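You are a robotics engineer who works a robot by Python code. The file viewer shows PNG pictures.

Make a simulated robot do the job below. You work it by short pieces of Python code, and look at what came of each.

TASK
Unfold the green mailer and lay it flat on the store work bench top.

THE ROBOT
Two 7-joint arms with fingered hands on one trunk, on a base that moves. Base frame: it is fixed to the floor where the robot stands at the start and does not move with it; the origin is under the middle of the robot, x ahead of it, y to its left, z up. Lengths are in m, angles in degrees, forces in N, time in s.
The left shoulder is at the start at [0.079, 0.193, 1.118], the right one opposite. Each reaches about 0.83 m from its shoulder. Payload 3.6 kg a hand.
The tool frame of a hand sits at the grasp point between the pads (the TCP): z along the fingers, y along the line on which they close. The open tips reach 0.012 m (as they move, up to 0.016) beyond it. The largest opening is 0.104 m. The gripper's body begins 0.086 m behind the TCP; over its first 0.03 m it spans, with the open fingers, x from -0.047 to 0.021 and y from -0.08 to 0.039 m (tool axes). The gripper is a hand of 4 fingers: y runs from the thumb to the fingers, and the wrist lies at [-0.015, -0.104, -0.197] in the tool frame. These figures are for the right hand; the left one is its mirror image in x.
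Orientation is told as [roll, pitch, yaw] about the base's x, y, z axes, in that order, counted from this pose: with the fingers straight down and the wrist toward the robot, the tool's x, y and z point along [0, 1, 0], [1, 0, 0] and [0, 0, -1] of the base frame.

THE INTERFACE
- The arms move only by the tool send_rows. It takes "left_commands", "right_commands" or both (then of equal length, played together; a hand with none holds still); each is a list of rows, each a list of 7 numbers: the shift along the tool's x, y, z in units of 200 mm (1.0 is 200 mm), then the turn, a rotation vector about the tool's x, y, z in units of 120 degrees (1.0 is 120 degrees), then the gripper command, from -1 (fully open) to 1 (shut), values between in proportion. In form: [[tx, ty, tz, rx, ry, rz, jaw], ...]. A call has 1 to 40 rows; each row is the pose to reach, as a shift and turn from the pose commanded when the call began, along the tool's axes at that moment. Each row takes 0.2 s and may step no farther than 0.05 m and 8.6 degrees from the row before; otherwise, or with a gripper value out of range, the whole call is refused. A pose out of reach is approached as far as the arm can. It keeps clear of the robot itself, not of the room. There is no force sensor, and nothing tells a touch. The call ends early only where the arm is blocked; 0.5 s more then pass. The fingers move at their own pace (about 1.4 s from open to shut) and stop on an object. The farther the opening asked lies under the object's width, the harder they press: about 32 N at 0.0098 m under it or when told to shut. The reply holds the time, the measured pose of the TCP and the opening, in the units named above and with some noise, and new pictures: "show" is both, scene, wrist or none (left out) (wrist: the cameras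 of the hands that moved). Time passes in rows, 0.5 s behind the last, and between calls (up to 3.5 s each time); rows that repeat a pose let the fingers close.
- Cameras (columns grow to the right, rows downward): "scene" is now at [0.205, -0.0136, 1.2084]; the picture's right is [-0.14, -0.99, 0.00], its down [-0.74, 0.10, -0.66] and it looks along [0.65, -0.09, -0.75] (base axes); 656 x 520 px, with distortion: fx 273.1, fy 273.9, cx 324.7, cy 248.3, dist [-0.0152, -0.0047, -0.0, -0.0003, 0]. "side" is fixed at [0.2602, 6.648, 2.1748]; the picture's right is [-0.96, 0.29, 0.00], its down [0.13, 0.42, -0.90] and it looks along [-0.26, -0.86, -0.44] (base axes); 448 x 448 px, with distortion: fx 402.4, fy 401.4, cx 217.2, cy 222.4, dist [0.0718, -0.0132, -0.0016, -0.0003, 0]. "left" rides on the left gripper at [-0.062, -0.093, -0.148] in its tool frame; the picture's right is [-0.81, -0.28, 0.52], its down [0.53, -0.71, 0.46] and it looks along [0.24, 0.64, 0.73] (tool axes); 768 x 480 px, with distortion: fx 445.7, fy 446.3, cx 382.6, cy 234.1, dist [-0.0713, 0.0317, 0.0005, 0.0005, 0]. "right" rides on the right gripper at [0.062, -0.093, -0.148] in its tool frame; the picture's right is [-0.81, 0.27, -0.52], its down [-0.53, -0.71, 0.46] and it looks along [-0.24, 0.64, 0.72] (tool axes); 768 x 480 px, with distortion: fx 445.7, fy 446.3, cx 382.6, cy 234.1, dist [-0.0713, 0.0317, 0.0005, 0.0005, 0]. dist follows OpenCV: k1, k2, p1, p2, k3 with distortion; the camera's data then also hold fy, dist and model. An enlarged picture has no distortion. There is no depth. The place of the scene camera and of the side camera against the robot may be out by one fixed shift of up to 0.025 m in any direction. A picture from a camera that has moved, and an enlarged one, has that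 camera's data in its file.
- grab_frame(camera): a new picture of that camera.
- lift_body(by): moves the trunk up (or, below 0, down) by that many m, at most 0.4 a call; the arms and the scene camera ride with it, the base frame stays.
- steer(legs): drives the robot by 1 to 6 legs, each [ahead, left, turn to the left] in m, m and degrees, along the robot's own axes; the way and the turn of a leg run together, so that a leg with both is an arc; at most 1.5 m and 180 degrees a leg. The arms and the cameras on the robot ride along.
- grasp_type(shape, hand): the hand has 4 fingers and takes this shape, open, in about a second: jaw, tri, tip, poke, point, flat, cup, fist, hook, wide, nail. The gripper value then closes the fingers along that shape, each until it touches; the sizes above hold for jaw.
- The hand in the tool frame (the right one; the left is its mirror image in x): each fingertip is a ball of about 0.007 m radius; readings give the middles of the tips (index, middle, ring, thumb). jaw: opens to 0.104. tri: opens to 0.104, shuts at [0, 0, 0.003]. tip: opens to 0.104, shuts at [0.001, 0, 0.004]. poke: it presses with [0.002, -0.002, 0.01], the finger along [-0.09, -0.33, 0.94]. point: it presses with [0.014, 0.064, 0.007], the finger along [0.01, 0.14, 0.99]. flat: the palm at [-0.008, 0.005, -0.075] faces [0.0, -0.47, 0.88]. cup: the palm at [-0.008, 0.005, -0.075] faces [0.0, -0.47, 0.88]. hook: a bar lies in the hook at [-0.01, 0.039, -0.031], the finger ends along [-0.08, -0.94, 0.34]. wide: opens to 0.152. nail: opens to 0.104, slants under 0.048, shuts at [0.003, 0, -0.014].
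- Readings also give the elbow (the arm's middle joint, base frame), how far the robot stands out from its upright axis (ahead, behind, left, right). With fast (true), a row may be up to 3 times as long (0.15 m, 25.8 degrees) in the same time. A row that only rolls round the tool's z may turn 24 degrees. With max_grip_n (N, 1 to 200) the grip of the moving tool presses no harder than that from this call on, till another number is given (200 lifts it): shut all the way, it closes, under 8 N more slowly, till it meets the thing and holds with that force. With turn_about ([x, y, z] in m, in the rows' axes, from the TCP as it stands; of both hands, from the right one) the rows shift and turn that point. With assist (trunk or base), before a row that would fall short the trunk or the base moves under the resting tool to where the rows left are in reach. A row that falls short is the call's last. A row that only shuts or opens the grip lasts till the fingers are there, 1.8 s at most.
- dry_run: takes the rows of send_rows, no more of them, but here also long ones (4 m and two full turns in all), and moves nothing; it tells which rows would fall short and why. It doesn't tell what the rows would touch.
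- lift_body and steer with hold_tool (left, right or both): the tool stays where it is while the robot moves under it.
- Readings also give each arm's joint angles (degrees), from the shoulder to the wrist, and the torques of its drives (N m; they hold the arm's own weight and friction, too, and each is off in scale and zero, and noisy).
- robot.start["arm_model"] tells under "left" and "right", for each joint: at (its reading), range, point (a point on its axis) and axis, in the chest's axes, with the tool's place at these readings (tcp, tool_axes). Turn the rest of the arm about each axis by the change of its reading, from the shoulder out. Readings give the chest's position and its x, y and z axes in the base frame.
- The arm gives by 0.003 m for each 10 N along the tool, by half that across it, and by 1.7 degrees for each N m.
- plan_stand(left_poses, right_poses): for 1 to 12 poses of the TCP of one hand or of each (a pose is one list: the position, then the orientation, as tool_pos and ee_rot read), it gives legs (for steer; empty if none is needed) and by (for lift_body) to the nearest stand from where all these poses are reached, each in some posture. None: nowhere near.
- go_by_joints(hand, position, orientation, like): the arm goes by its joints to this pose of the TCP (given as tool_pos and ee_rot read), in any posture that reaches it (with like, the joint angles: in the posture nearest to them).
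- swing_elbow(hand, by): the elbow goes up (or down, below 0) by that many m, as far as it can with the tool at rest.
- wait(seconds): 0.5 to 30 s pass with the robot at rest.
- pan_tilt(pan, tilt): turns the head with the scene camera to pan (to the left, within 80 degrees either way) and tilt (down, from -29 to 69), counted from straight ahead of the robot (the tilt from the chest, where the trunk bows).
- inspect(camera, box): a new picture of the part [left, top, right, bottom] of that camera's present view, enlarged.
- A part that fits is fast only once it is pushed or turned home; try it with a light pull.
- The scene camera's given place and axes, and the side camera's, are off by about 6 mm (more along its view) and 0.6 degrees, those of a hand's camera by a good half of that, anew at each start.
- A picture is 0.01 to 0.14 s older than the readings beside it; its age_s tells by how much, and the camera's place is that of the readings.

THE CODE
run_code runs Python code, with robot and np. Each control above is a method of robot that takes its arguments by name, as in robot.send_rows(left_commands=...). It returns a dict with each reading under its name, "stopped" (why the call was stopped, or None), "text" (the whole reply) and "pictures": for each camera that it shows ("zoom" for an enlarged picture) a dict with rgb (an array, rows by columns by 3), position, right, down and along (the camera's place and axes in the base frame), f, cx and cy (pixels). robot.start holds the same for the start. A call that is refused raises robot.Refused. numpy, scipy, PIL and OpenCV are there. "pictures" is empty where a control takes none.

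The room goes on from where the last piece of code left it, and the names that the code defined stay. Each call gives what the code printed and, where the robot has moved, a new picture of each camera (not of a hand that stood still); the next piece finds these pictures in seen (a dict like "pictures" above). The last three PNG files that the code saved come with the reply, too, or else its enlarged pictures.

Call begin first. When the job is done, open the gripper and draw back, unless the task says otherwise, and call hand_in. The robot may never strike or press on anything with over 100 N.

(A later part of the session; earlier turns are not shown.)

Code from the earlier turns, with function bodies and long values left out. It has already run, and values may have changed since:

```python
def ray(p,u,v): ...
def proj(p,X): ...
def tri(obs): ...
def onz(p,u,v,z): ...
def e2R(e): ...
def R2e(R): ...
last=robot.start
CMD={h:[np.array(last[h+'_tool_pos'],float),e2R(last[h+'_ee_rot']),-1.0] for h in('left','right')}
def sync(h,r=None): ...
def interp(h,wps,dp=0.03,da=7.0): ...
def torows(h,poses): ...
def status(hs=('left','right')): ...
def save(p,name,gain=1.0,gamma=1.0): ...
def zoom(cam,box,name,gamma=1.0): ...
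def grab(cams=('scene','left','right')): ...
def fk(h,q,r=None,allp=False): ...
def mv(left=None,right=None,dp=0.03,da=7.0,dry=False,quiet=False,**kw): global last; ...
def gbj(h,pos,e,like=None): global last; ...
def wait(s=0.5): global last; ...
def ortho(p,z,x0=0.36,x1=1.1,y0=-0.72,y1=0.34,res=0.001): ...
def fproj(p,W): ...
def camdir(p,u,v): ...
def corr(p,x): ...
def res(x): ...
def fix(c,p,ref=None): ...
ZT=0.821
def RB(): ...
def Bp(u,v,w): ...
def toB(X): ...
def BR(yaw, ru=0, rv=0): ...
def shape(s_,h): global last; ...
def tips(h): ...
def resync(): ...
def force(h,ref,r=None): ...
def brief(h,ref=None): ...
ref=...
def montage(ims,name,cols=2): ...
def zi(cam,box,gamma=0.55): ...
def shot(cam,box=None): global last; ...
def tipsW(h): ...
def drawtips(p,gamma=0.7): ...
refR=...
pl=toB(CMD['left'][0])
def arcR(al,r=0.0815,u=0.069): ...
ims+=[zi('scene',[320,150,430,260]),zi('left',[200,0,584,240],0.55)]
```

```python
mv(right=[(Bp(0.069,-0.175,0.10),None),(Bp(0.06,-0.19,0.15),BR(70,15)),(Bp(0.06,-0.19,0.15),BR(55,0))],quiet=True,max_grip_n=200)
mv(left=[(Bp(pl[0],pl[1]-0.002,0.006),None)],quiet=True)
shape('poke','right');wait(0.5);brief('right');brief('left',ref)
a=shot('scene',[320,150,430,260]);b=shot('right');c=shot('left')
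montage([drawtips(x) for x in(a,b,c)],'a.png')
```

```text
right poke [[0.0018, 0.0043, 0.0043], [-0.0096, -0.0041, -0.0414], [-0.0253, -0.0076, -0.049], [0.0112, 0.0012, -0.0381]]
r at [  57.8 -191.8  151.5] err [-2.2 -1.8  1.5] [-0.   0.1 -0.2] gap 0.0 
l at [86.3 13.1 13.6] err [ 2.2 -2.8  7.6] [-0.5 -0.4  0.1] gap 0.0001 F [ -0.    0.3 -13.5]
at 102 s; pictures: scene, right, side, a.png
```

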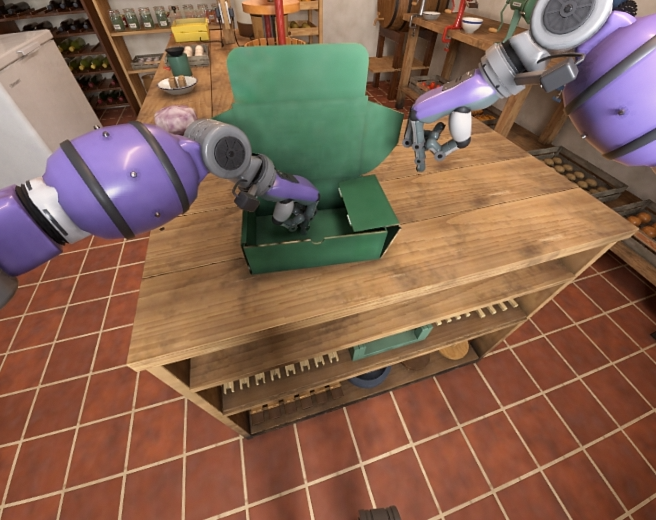

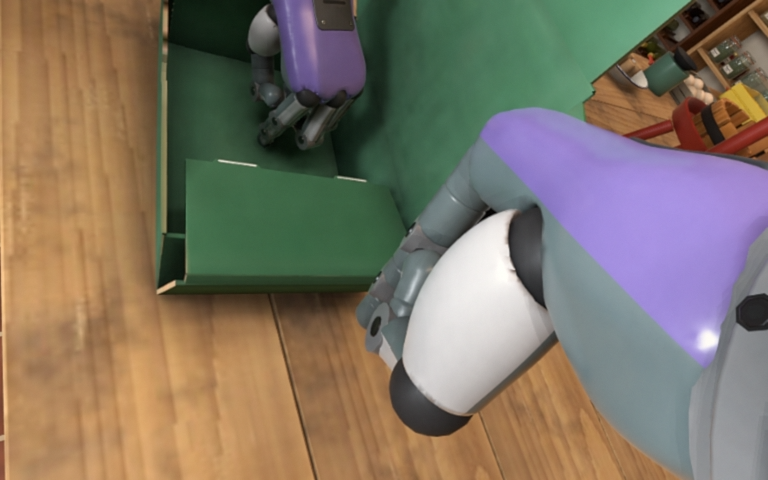

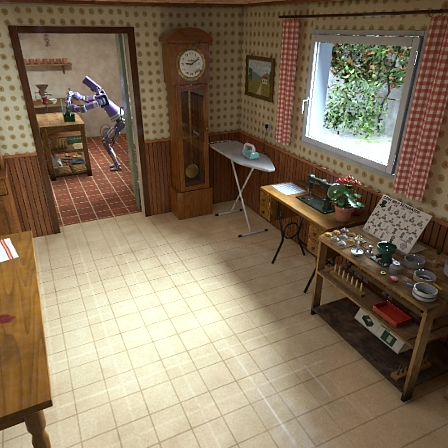

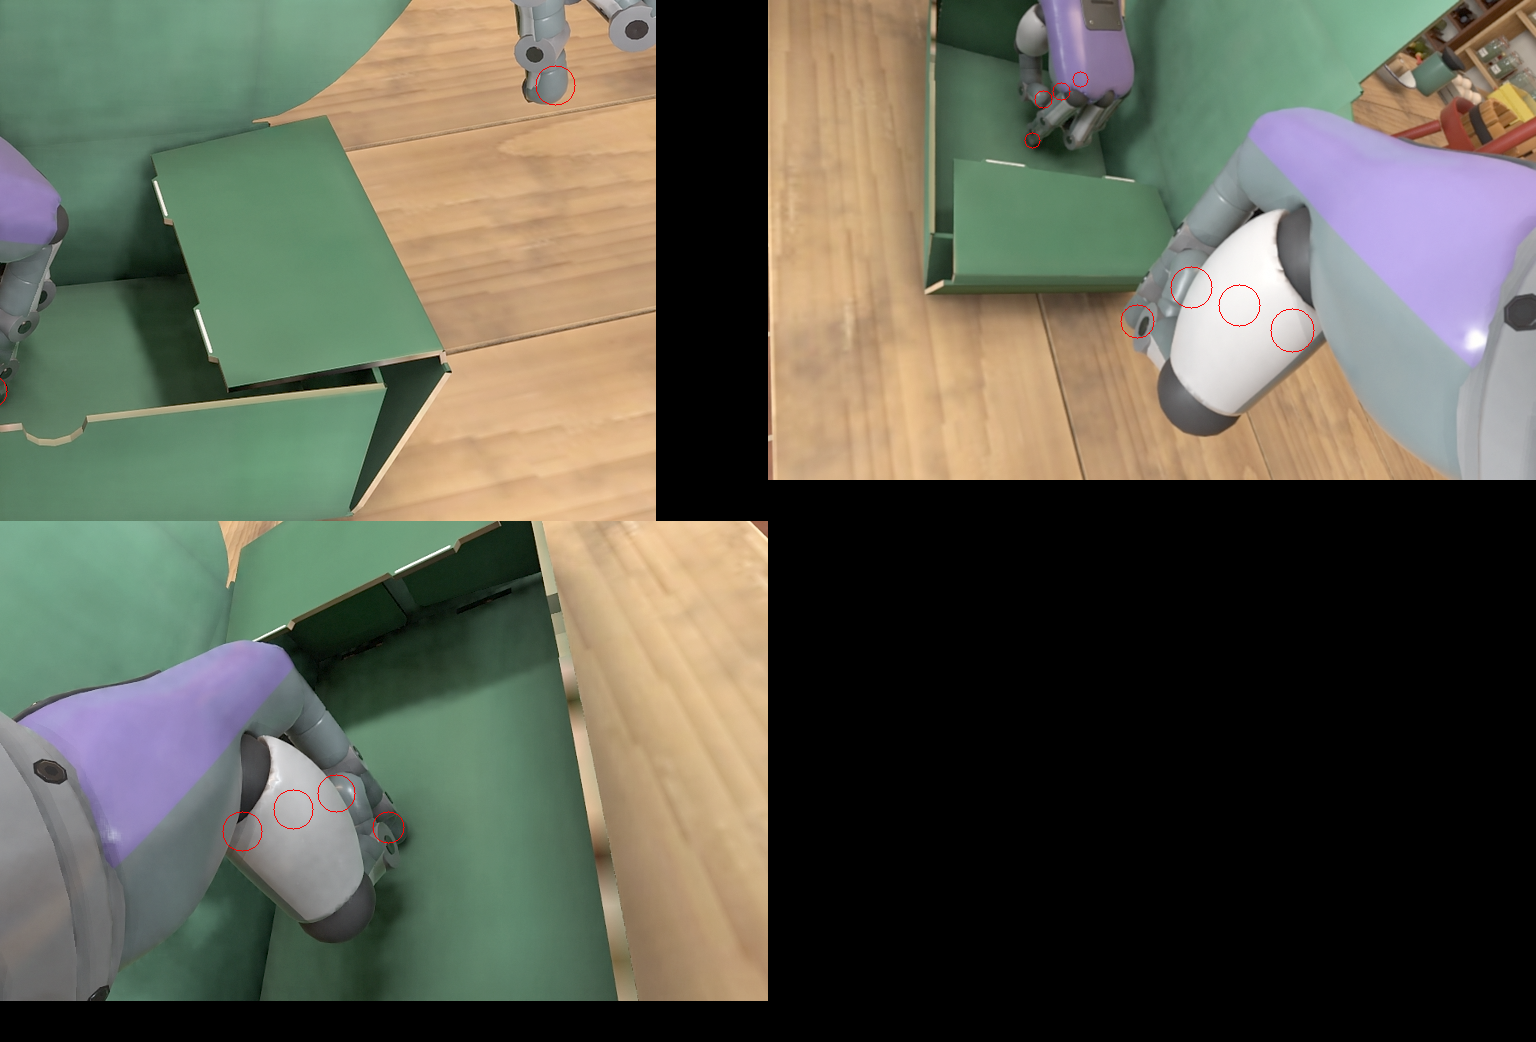

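```python
for n,o in dict(apexF=[(a,442,350),(b,186,275)],freeF=[(a,227,388),(b,187,160)],freeB=[(a,151,156),(b,387,186)],outerTopF=[(a,451,372),(b,157,293)],earRoot=[(a,384,384),(b,164,233)]).items():
    X,e=tri(o);print(n,np.round(toB(X)*1000,1),e)
print(toB(onz(a,327,115,ZT+0.083)),toB(onz(a,352,512,ZT+0.001)))
```

```text
apexF [   1.7 -141.1   83.4] [0.0001, 0.0001]
freeF [  7.7 -66.   73.2] [0.0004, 0.0004]
freeB [146.8 -70.3  74.4] [0.0007, 0.0007]
outerTopF [  -8.  -145.    77.8] [0.004, 0.004]
earRoot [  -7.2 -117.1   80.1] [0.0002, 0.0002]
[ 0.1492 -0.1471  0.083 ] [ 0.001  -0.1216  0.001 ]
at 102 s; pictures: none, as the robot has not moved
```

```python
TIP={'right':np.array([0.0035,0.0,0.003]),'left':np.array([-0.0035,0.0,0.003])}
def T(h,u,v,w,Rm,j=None): return (Bp(u,v,w)-Rm@TIP[h],Rm,j)
def ridge(be,vh,sg,press=0.002):
    b_=np.radians(be);ap=np.array([0.085*np.sin(b_),0.0015+0.085*np.cos(b_)])  # outward, up
    if be<=55: d=np.array([-0.004,0.078])-ap;an=np.arctan2(d[1],-d[0])
    else: an=np.radians(21+be-55)
    d=np.array([-np.cos(an),np.sin(an)]);n=np.array([np.sin(an),np.cos(an)])
    c=ap+0.009*d+(0.007-press)*n
    return vh+sg*c[0],c[1]
Rr=BR(55)
v,w=ridge(16,-0.121,-1)
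mv(right=[T('right',0.075,v+0.002,w+0.025,Rr)],quiet=True)
mv(right=[T('right',0.075,v+0.002,w+0.007,Rr)],quiet=True,dp=0.01)
refR=wait(0.5);brief('right');print(tips('right')[0],last['right_fingertips'][0])
ims=[]
for be in(16,22,30,40,50):
    v,w=ridge(be,-0.121,-1,0.003)
    mv(right=[T('right',0.075,v+0.001,w,Rr)],quiet=True,dp=0.005);brief('right',refR);print(tips('right')[0])
    if be in(30,50): ims.append(zi('scene',[320,150,450,280]))
montage(ims,'a.png')
```

```text
r at [  76.2 -136.1   97.4] err [-1.7 -1.5  1. ] [-0.   0.1 -0.2] gap 0.0 
[ 0.0752 -0.1334  0.0945] [0.0024, 0.0017, 0.0029]
r at [  77.3 -137.4   91.9] err [-0.5 -1.5  3.4] [ 0.1 -0.1 -0.2] gap 0.0 F [ 0.1  0.6 -6.6]
[ 0.0758 -0.1365  0.0899]
r at [  77.2 -146.4   90.7] err [-0.7 -1.8  4. ] [ 0.2 -0.1 -0.2] gap 0.0 F [ 0.2  0.7 -7.3]
[ 0.0756 -0.1455  0.0887]
r at [  75.7 -157.9   87.6] err [-2.2 -2.2  4.9] [ 0.  -0.1 -0.4] gap 0.0 F [-0.2  2.2 -9.5]
[ 0.0741 -0.1571  0.0856]
r at [  74.6 -171.1   79. ] err [-3.2 -2.5  3.7] [-0.1 -0.2 -0.4] gap 0.0 F [-0.7  4.2 -8.8]
[ 0.0731 -0.1702  0.077 ]
r at [  75.1 -182.6   67.6] err [-2.8 -2.9  1.9] [-0.   0.  -0.3] gap 0.0 F [ 0.8  3.8 -5.9]
[ 0.0719 -0.1829  0.0649]
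at 109 s; pictures: scene, right, side, a.png
```

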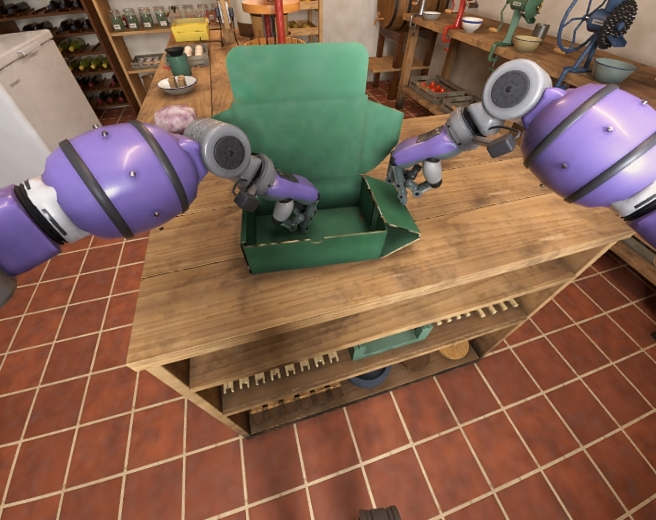

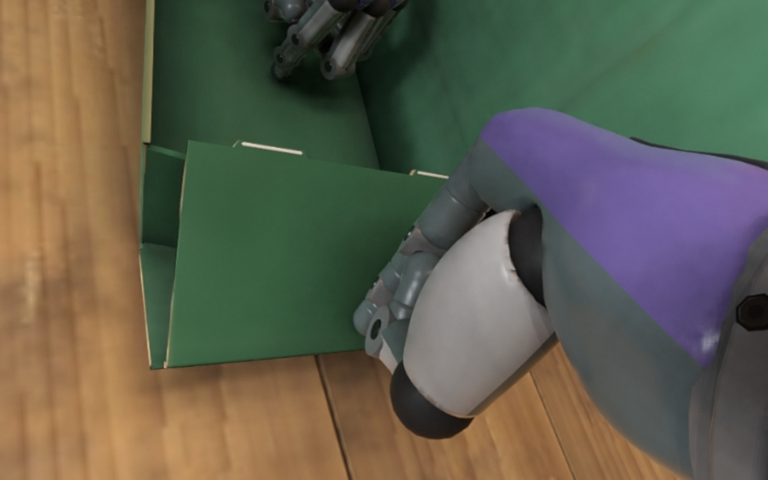

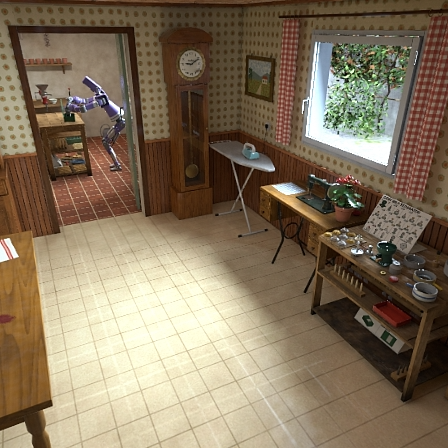

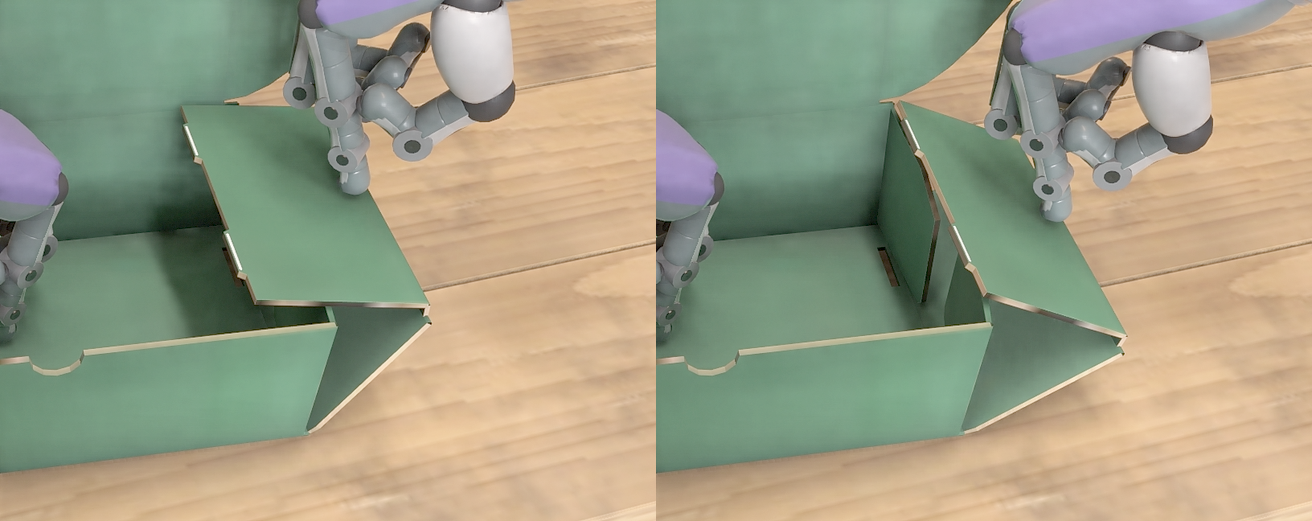

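```python
ims=[]
for be in(58,66,74,82,88):
    v,w=ridge(be,-0.121,-1,0.002)
    mv(right=[T('right',0.075,v+0.003,w+0.001,Rr)],quiet=True,dp=0.006);brief('right',refR)
    if be in(66,88): ims.append(zi('scene',[320,150,450,280]))
mv(right=[T('right',0.075,v-0.02,w+0.02,Rr),T('right',0.075,v-0.02,0.11,Rr)],quiet=True,dp=0.015);wait(0.5)
a=shot('scene',[320,150,450,280]);b=shot('right');ims+=[drawtips(a),drawtips(b)]
montage(ims,'a.png')
```

```text
r at [  74.3 -190.2   61.4] err [-3.6 -4.3  2.6] [-0.1  0.1 -0.2] gap 0.0 F [ 1.9  5.  -5.9]
r at [  74.8 -194.1   46.8] err [-3.1 -1.5 -2.3] [ 0.1  0.1 -0.2] gap 0.0 F [-0.7 -0.5  0.9]
r at [  75.1 -199.1   39.5] err [-2.7 -1.   1. ] [ 0.1  0.1 -0.2] gap 0.0 F [-0.7 -0.7  1.1]
r at [  74.7 -203.9   30. ] err [-3.2 -2.1  2.6] [ 0.1  0.1 -0.2] gap 0.0 F [-0.2  0.2 -0.8]
r at [  77.1 -205.8   22.1] err [-0.8 -2.1  3.4] [-0.   0.  -0.3] gap 0.0 F [-0.5  1.5 -4.9]
at 117 s; pictures: scene, right, side, a.png
```

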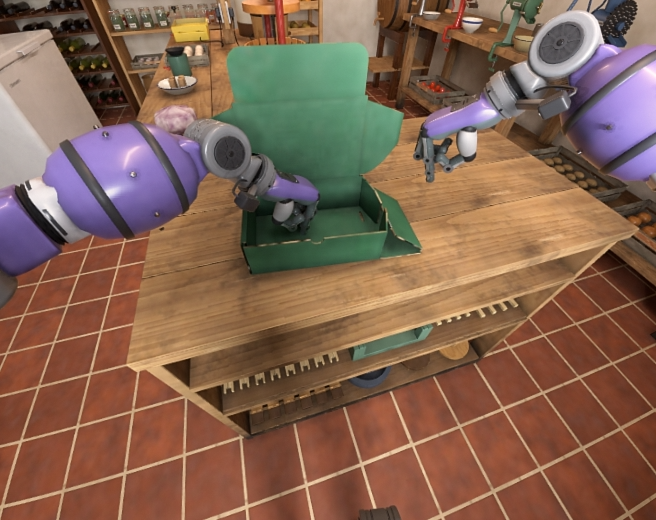

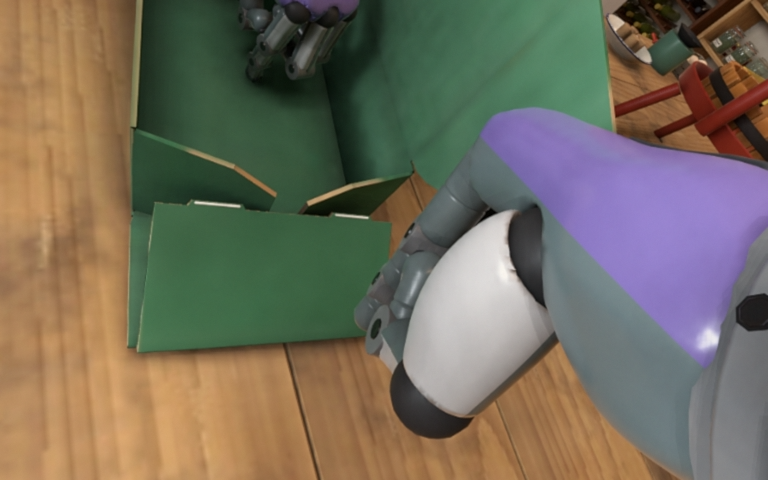

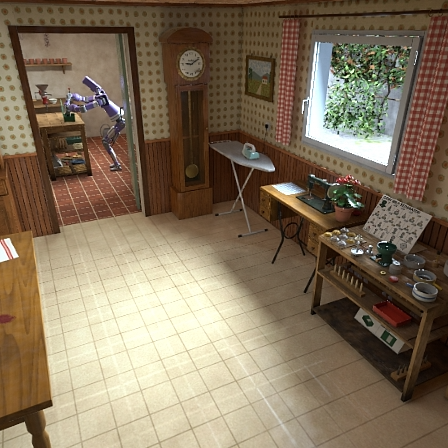

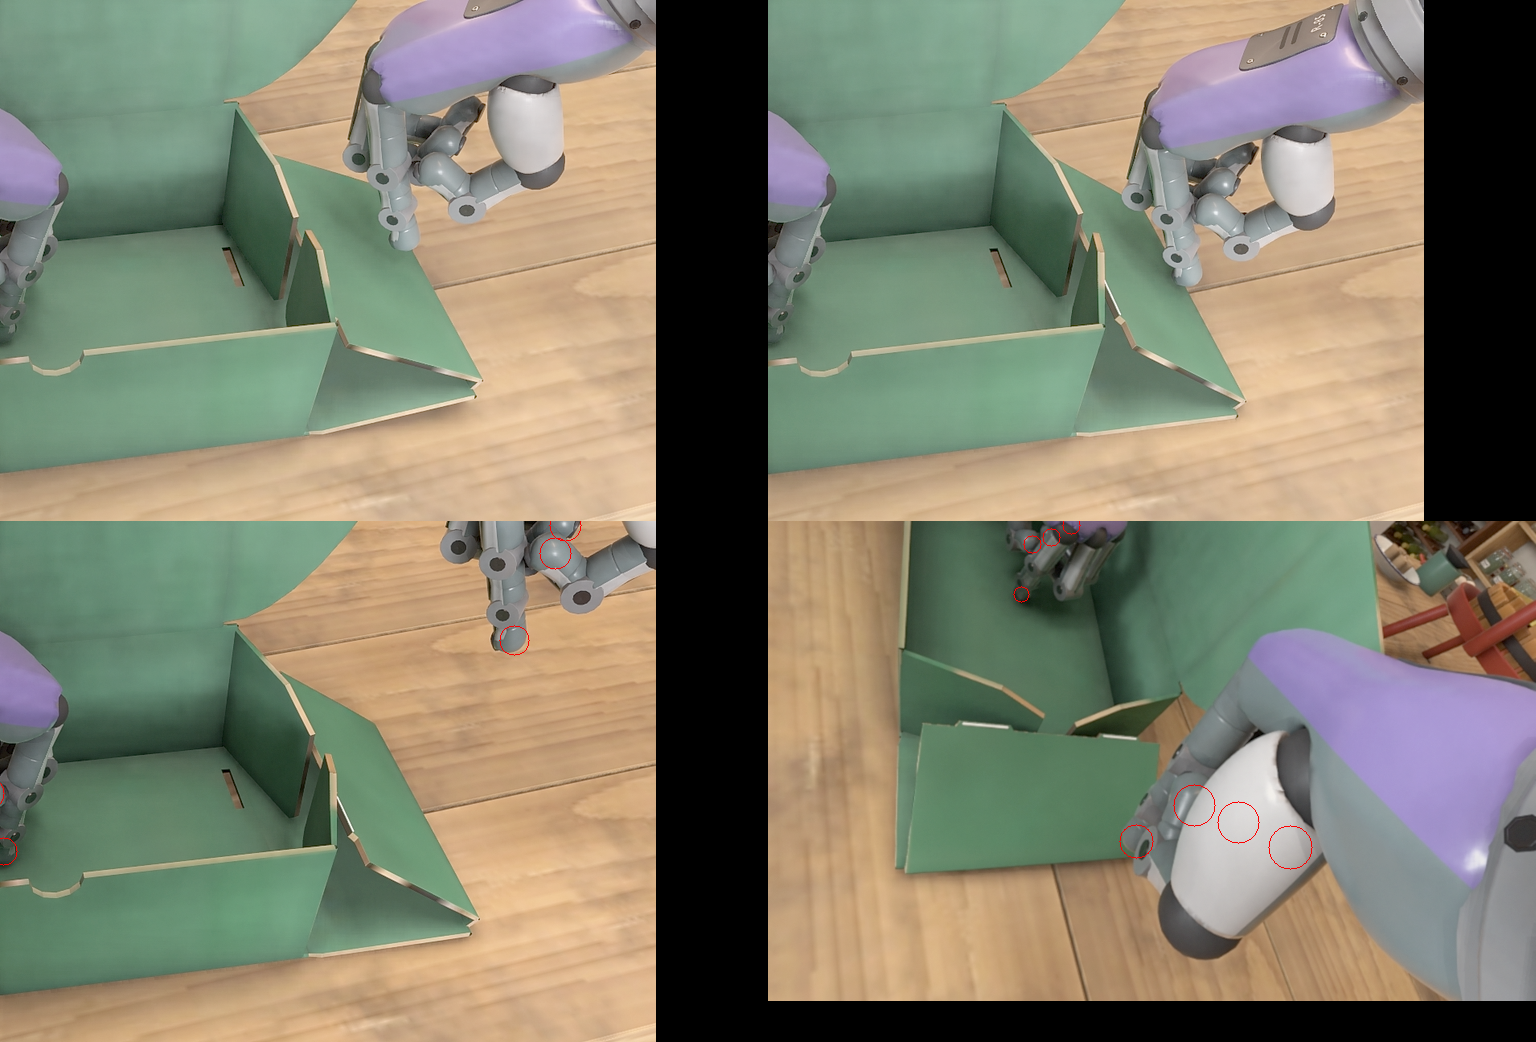

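```python
for n,o in dict(apexF=[(a,479,396),(b,138,352)],freeF=[(a,369,346),(b,154,203)],freeB=[(a,282,150),(b,391,223)],outerTopF=[(a,470,413),(b,127,347)],earF=[(a,328,234),(b,276,193)],earB=[(a,311,214),(b,306,203)],earFtop=[(a,335,251),(b,234,165)]).items():
    X,e=tri(o);print(n,np.round(toB(X)*1000,1),e)
```

```text
apexF [   0.2 -203.9   10.1] [0.0005, 0.0005]
freeF [   4.  -141.6   52.1] [0.0003, 0.0003]
freeB [ 144.8 -147.2   54.6] [0.0002, 0.0002]
outerTopF [  -4.2 -199.3    3.9] [0.0005, 0.0005]
earF [  61.8 -140.3   67.9] [0.0006, 0.0006]
earB [  82.7 -140.8   61.9] [0.0004, 0.0004]
earFtop [  37.2 -133.    79.2] [0.0002, 0.0002]
at 117 s; pictures: none, as the robot has not moved
```

```python
Rr=BR(70,-8)
def arc2(an,r,vh=-0.204,wh=0.008,sg=-1):
    a_=np.radians(an);return vh-sg*r*np.cos(a_),wh+r*np.sin(a_)
mv(right=[T('right',0.074,-0.118,0.11,Rr)],quiet=True)
refR=wait(0.5)
mv(right=[T('right',0.074,-0.118,0.041,Rr)],quiet=True,dp=0.012);brief('right',refR);print(tips('right')[0])
ims=[zi('scene',[320,150,450,280])]
mv(right=[T('right',0.074,-0.143,0.041,Rr)],quiet=True,dp=0.006);brief('right',refR)
ims.append(zi('scene',[320,150,450,280]))
for an in(38,50,65):
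    mv(right=[T('right',0.074,*arc2(an,0.065),Rr)],quiet=True,dp=0.006);brief('right',refR)
ims.append(zi('scene',[320,150,450,280]));ims.append(zi('left',[200,0,584,240]))
montage(ims,'a.png')
```

```text
r at [  75.5 -120.8   43.4] err [-1.8 -2.  -0.7] [-0.1  0.1  0.1] gap 0.0 F [-0.  -0.   0.8]
[ 0.0732 -0.1196  0.04  ]
r at [  76.2 -144.6   45.6] err [-1.1 -0.9  1.5] [-0.1 -0.2  0. ] gap 0.0 F [-0.9 -0.9 -0.8]
r at [  74.6 -154.9   51.3] err [-2.7 -1.3  0.1] [ 0.   0.  -0.1] gap 0.0 F [-0.5 -0.3  0.7]
r at [  73.9 -164.5   61.2] err [-3.4 -1.6  0.3] [ 0.   0.  -0.1] gap 0.0 F [-0.4 -0.3  0.3]
r at [  74.7 -179.1   69.9] err [-2.6 -1.8 -0.1] [ 0.   0.  -0.1] gap 0.0 F [-0.7 -0.5  0.9]
at 124 s; pictures: scene, right, side, a.png
```

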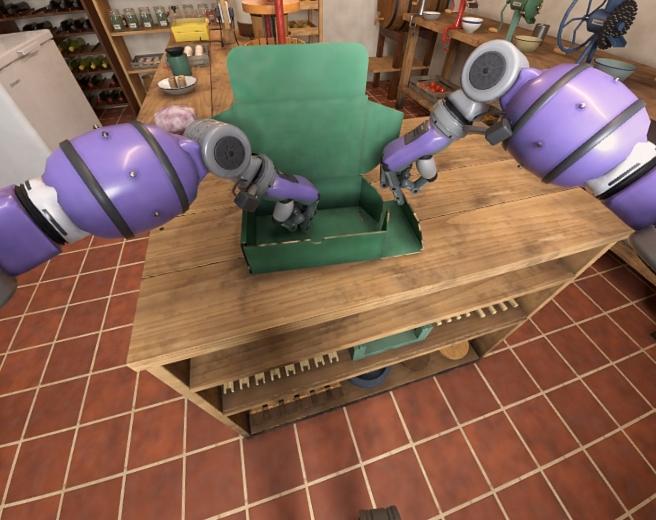

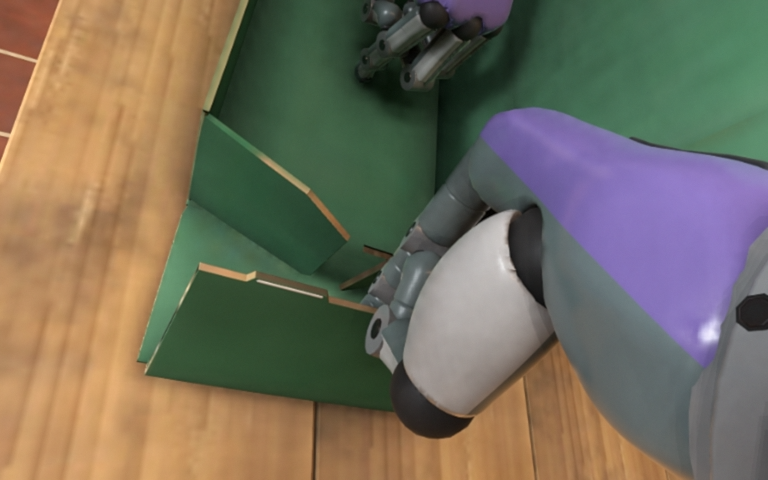

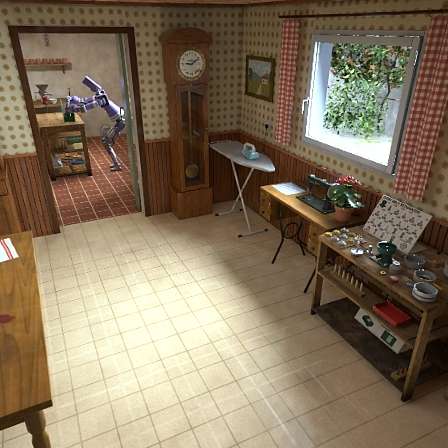

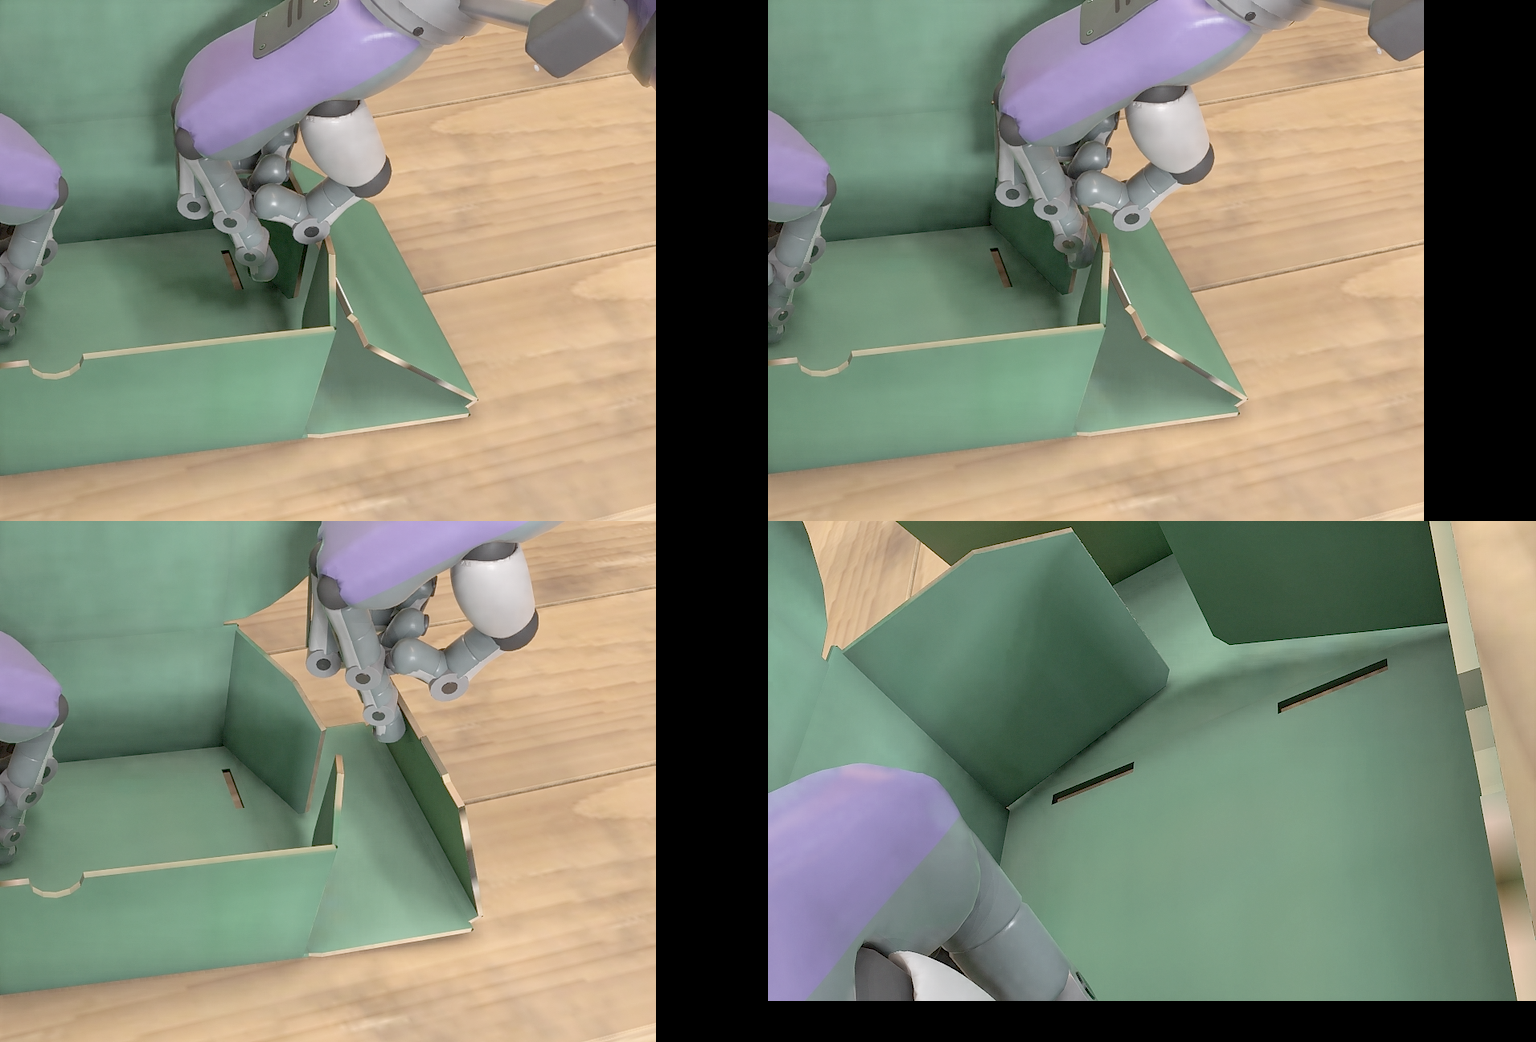

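```python
Rr=BR(62,0)
ims=[]
for an,r_ in((80,.064),(95,.062),(110,.06),(125,.058),(140,.056),(155,.055),(168,.055)):
    mv(right=[T('right',0.074,*arc2(an,r_),Rr)],quiet=True,dp=0.008)
    if an in(110,168): brief('right',refR);ims.append(zi('scene',[340,150,470,280]))
mv(right=[T('right',0.074,-0.258,0.010,Rr)],quiet=True,dp=0.005);brief('right',refR)
ims.append(zi('scene',[340,150,470,280]))
mv(right=[T('right',0.074,-0.258,0.04,Rr)],quiet=True,dp=0.01);wait(0.5);refR=last
ims.append(zi('scene',[340,150,470,280]))
montage(ims,'a.png')
```

```text
r at [  76.4 -227.    69.5] err [-0.7 -0.8  2.1] [-0.4 -0.3  0. ] gap 0.0 F [-0.5 -0.5 -0.2]
r at [  77.  -261.2   22.8] err [-0.1 -1.8  0.4] [-0.4 -0.3  0. ] gap 0.0 F [-0.8 -0.3 -0.6]
r at [  76.5 -263.2   13.3] err [-0.6 -3.6  0.3] [-0.5 -0.2  0. ] gap 0.0 F [-0.3  0.1 -0.8]
at 133 s; pictures: scene, right, side, a.png
```

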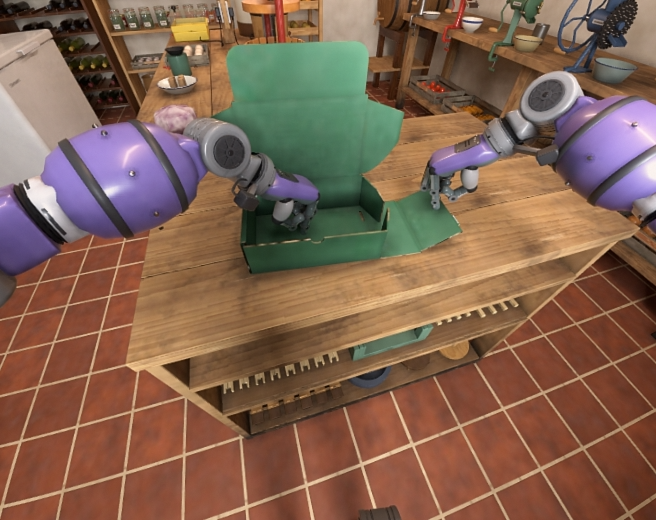

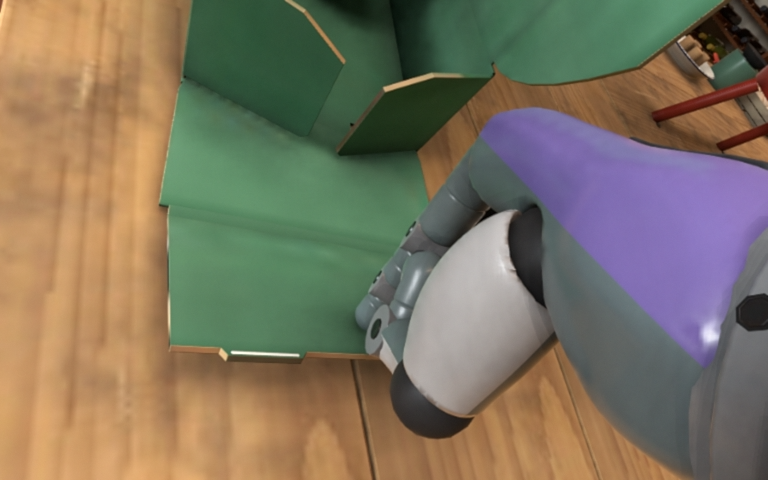

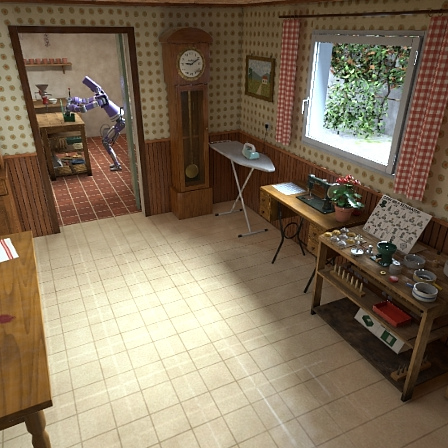

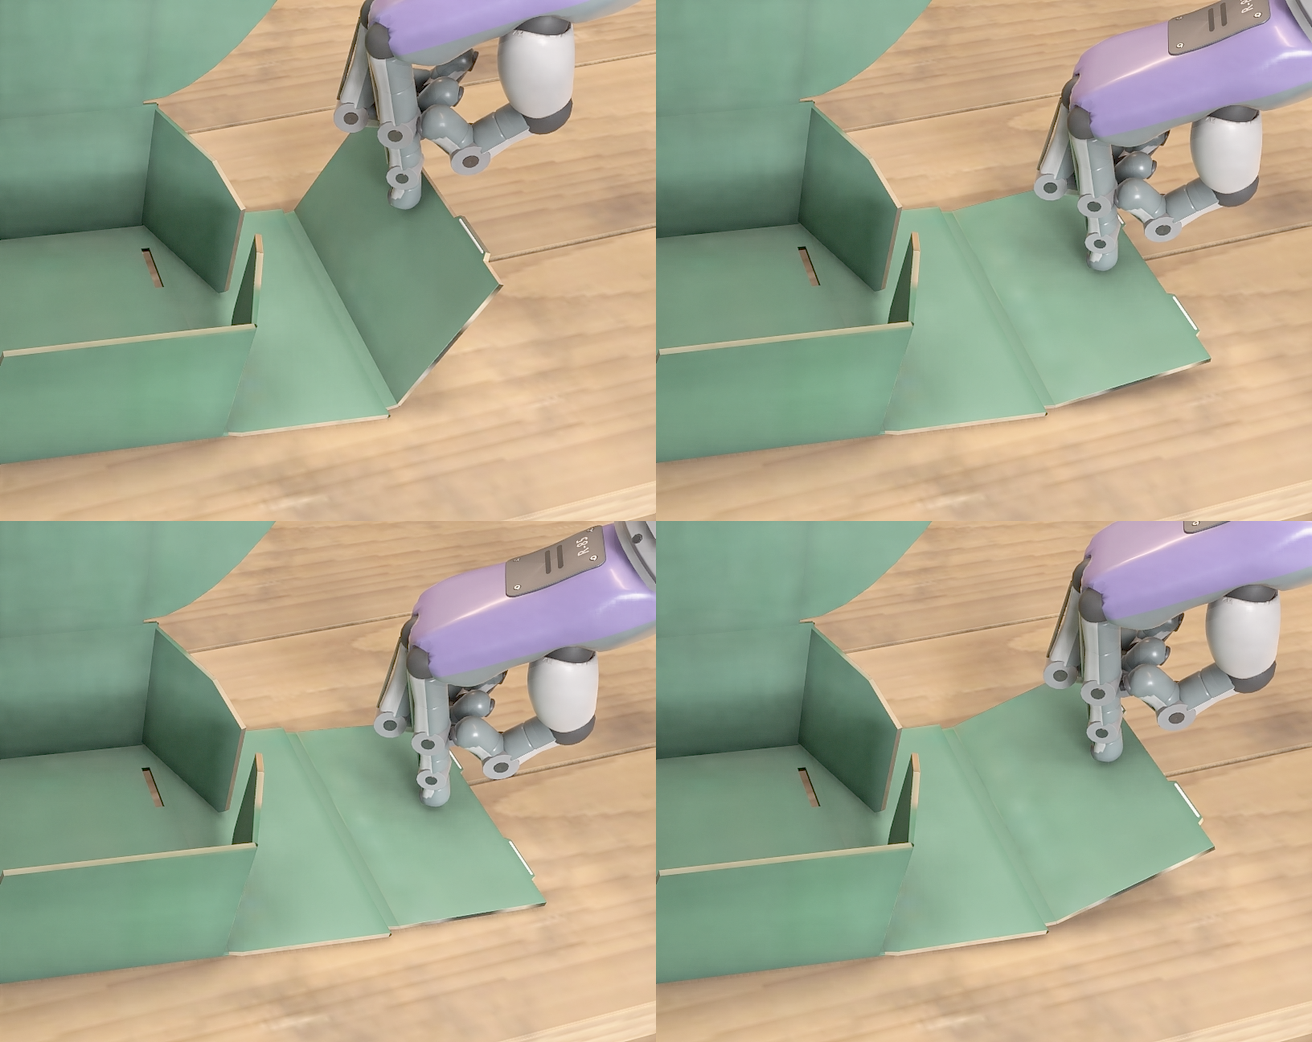

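```python
def edgeh(a,b,pa,pb):
    X,e=tri([(a,*pa),(b,*pb)]);return np.round(toB(X)*1000,1),e
BX=[370,180,470,270]
mv(right=[T('right',0.074,-0.25,0.07,Rr)],quiet=True);wait(0.5);refR=last
ims=[zi('scene',BX)]
mv(right=[T('right',0.074,-0.225,0.03,Rr),T('right',0.074,-0.211,0.012,Rr),T('right',0.074,-0.209,0.002,Rr)],quiet=True,dp=0.008);brief('right',refR);print(tips('right')[0])
wait(2)
ims.append(zi('scene',BX))
mv(right=[T('right',0.074,-0.209,0.07,Rr)],quiet=True,dp=0.015);wait(0.5)
ims.append(zi('scene',BX))
mv(right=[T('right',0.074,-0.262,0.05,Rr),T('right',0.074,-0.266,0.004,Rr)],quiet=True,dp=0.01);brief('right',refR)
wait(10)
mv(right=[T('right',0.074,-0.25,0.07,Rr)],quiet=True,dp=0.015);wait(0.5)
ims.append(zi('scene',BX))
montage(ims,'a.png')
```

```text
r at [  77.5 -211.1   12.4] err [ 0.4 -0.4  7.4] [ 0.1 -0.4 -0. ] gap 0.0 F [  0.2   0.6 -11.4]
[ 0.0742 -0.2121  0.0103]
r at [  75.8 -266.5   11.3] err [-1.3  1.2  4.3] [ 0.1 -0.3 -0.1] gap 0.0 F [-0.9  0.1 -8.5]
at 156 s; pictures: scene, right, side, a.png
```

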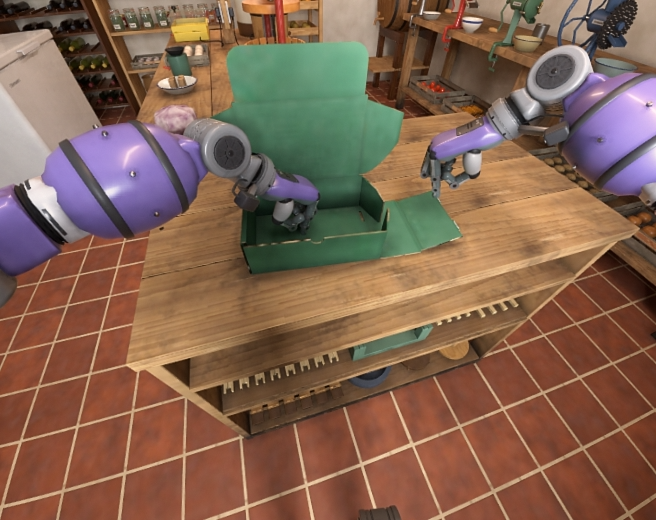

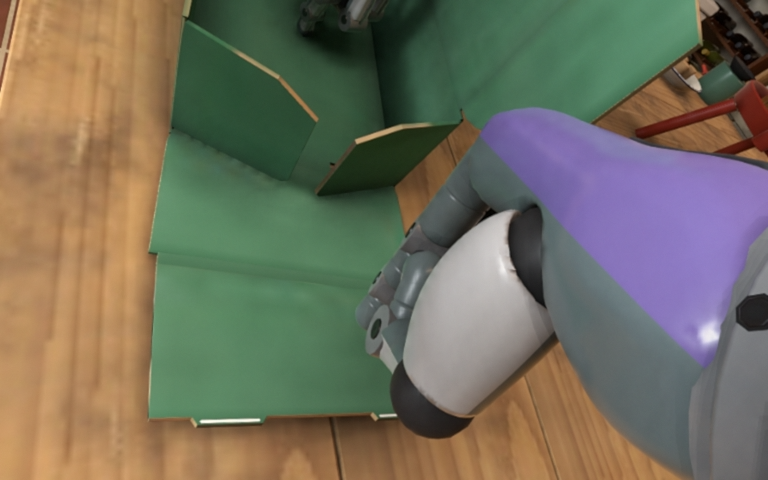

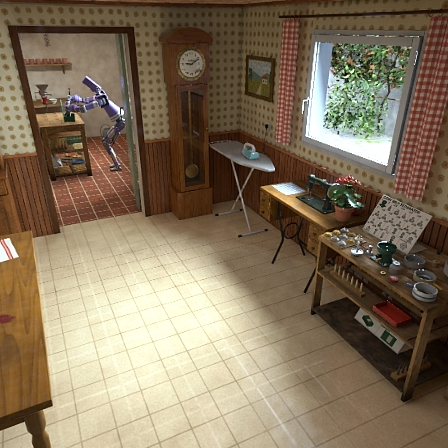

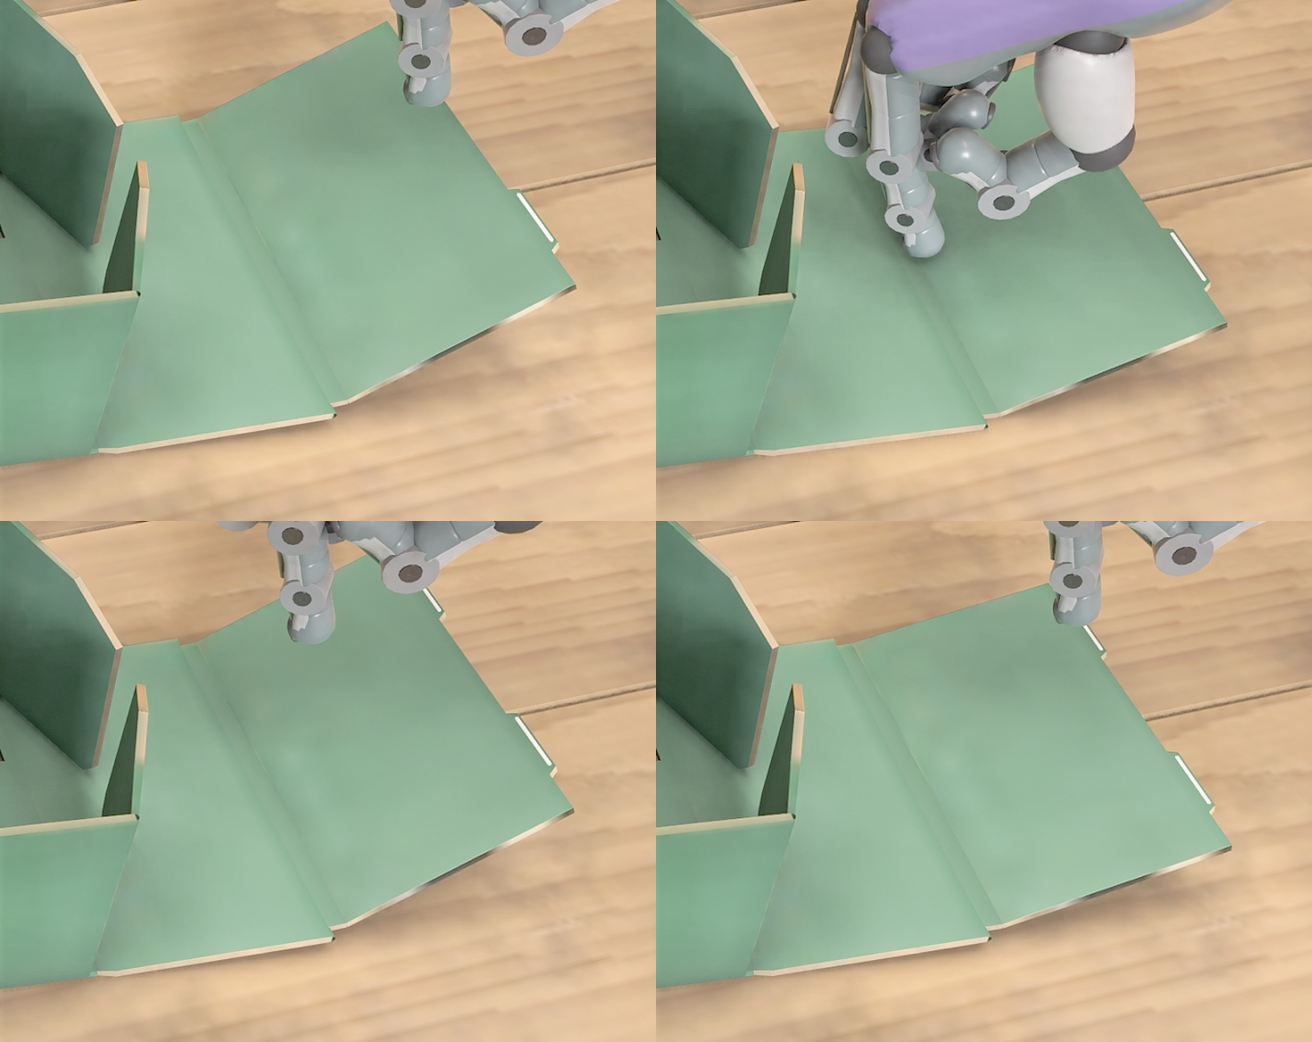

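```python
a=shot('scene',BX);b=shot('right',[120,230,320,440])
mv(right=[T('right',0.074,-0.262,0.05,Rr),T('right',0.074,-0.266,0.004,Rr)],quiet=True,dp=0.01);brief('right',refR)
wait(30)
mv(right=[T('right',0.074,-0.25,0.07,Rr)],quiet=True,dp=0.015);wait(0.5)
a2=shot('scene',BX);b2=shot('right',[120,230,320,440])
wait(10);a3=shot('scene',BX)
montage([drawtips(x) for x in(a,b,a2,b2,a3)],'a.png')
```

```text
r at [  78.  -266.6   12.7] err [0.9 1.1 5.7] [ 0.2 -0.2 -0. ] gap 0.0 F [-0.1 -0.5 -8.2]
at 200 s; pictures: scene, side, a.png
```

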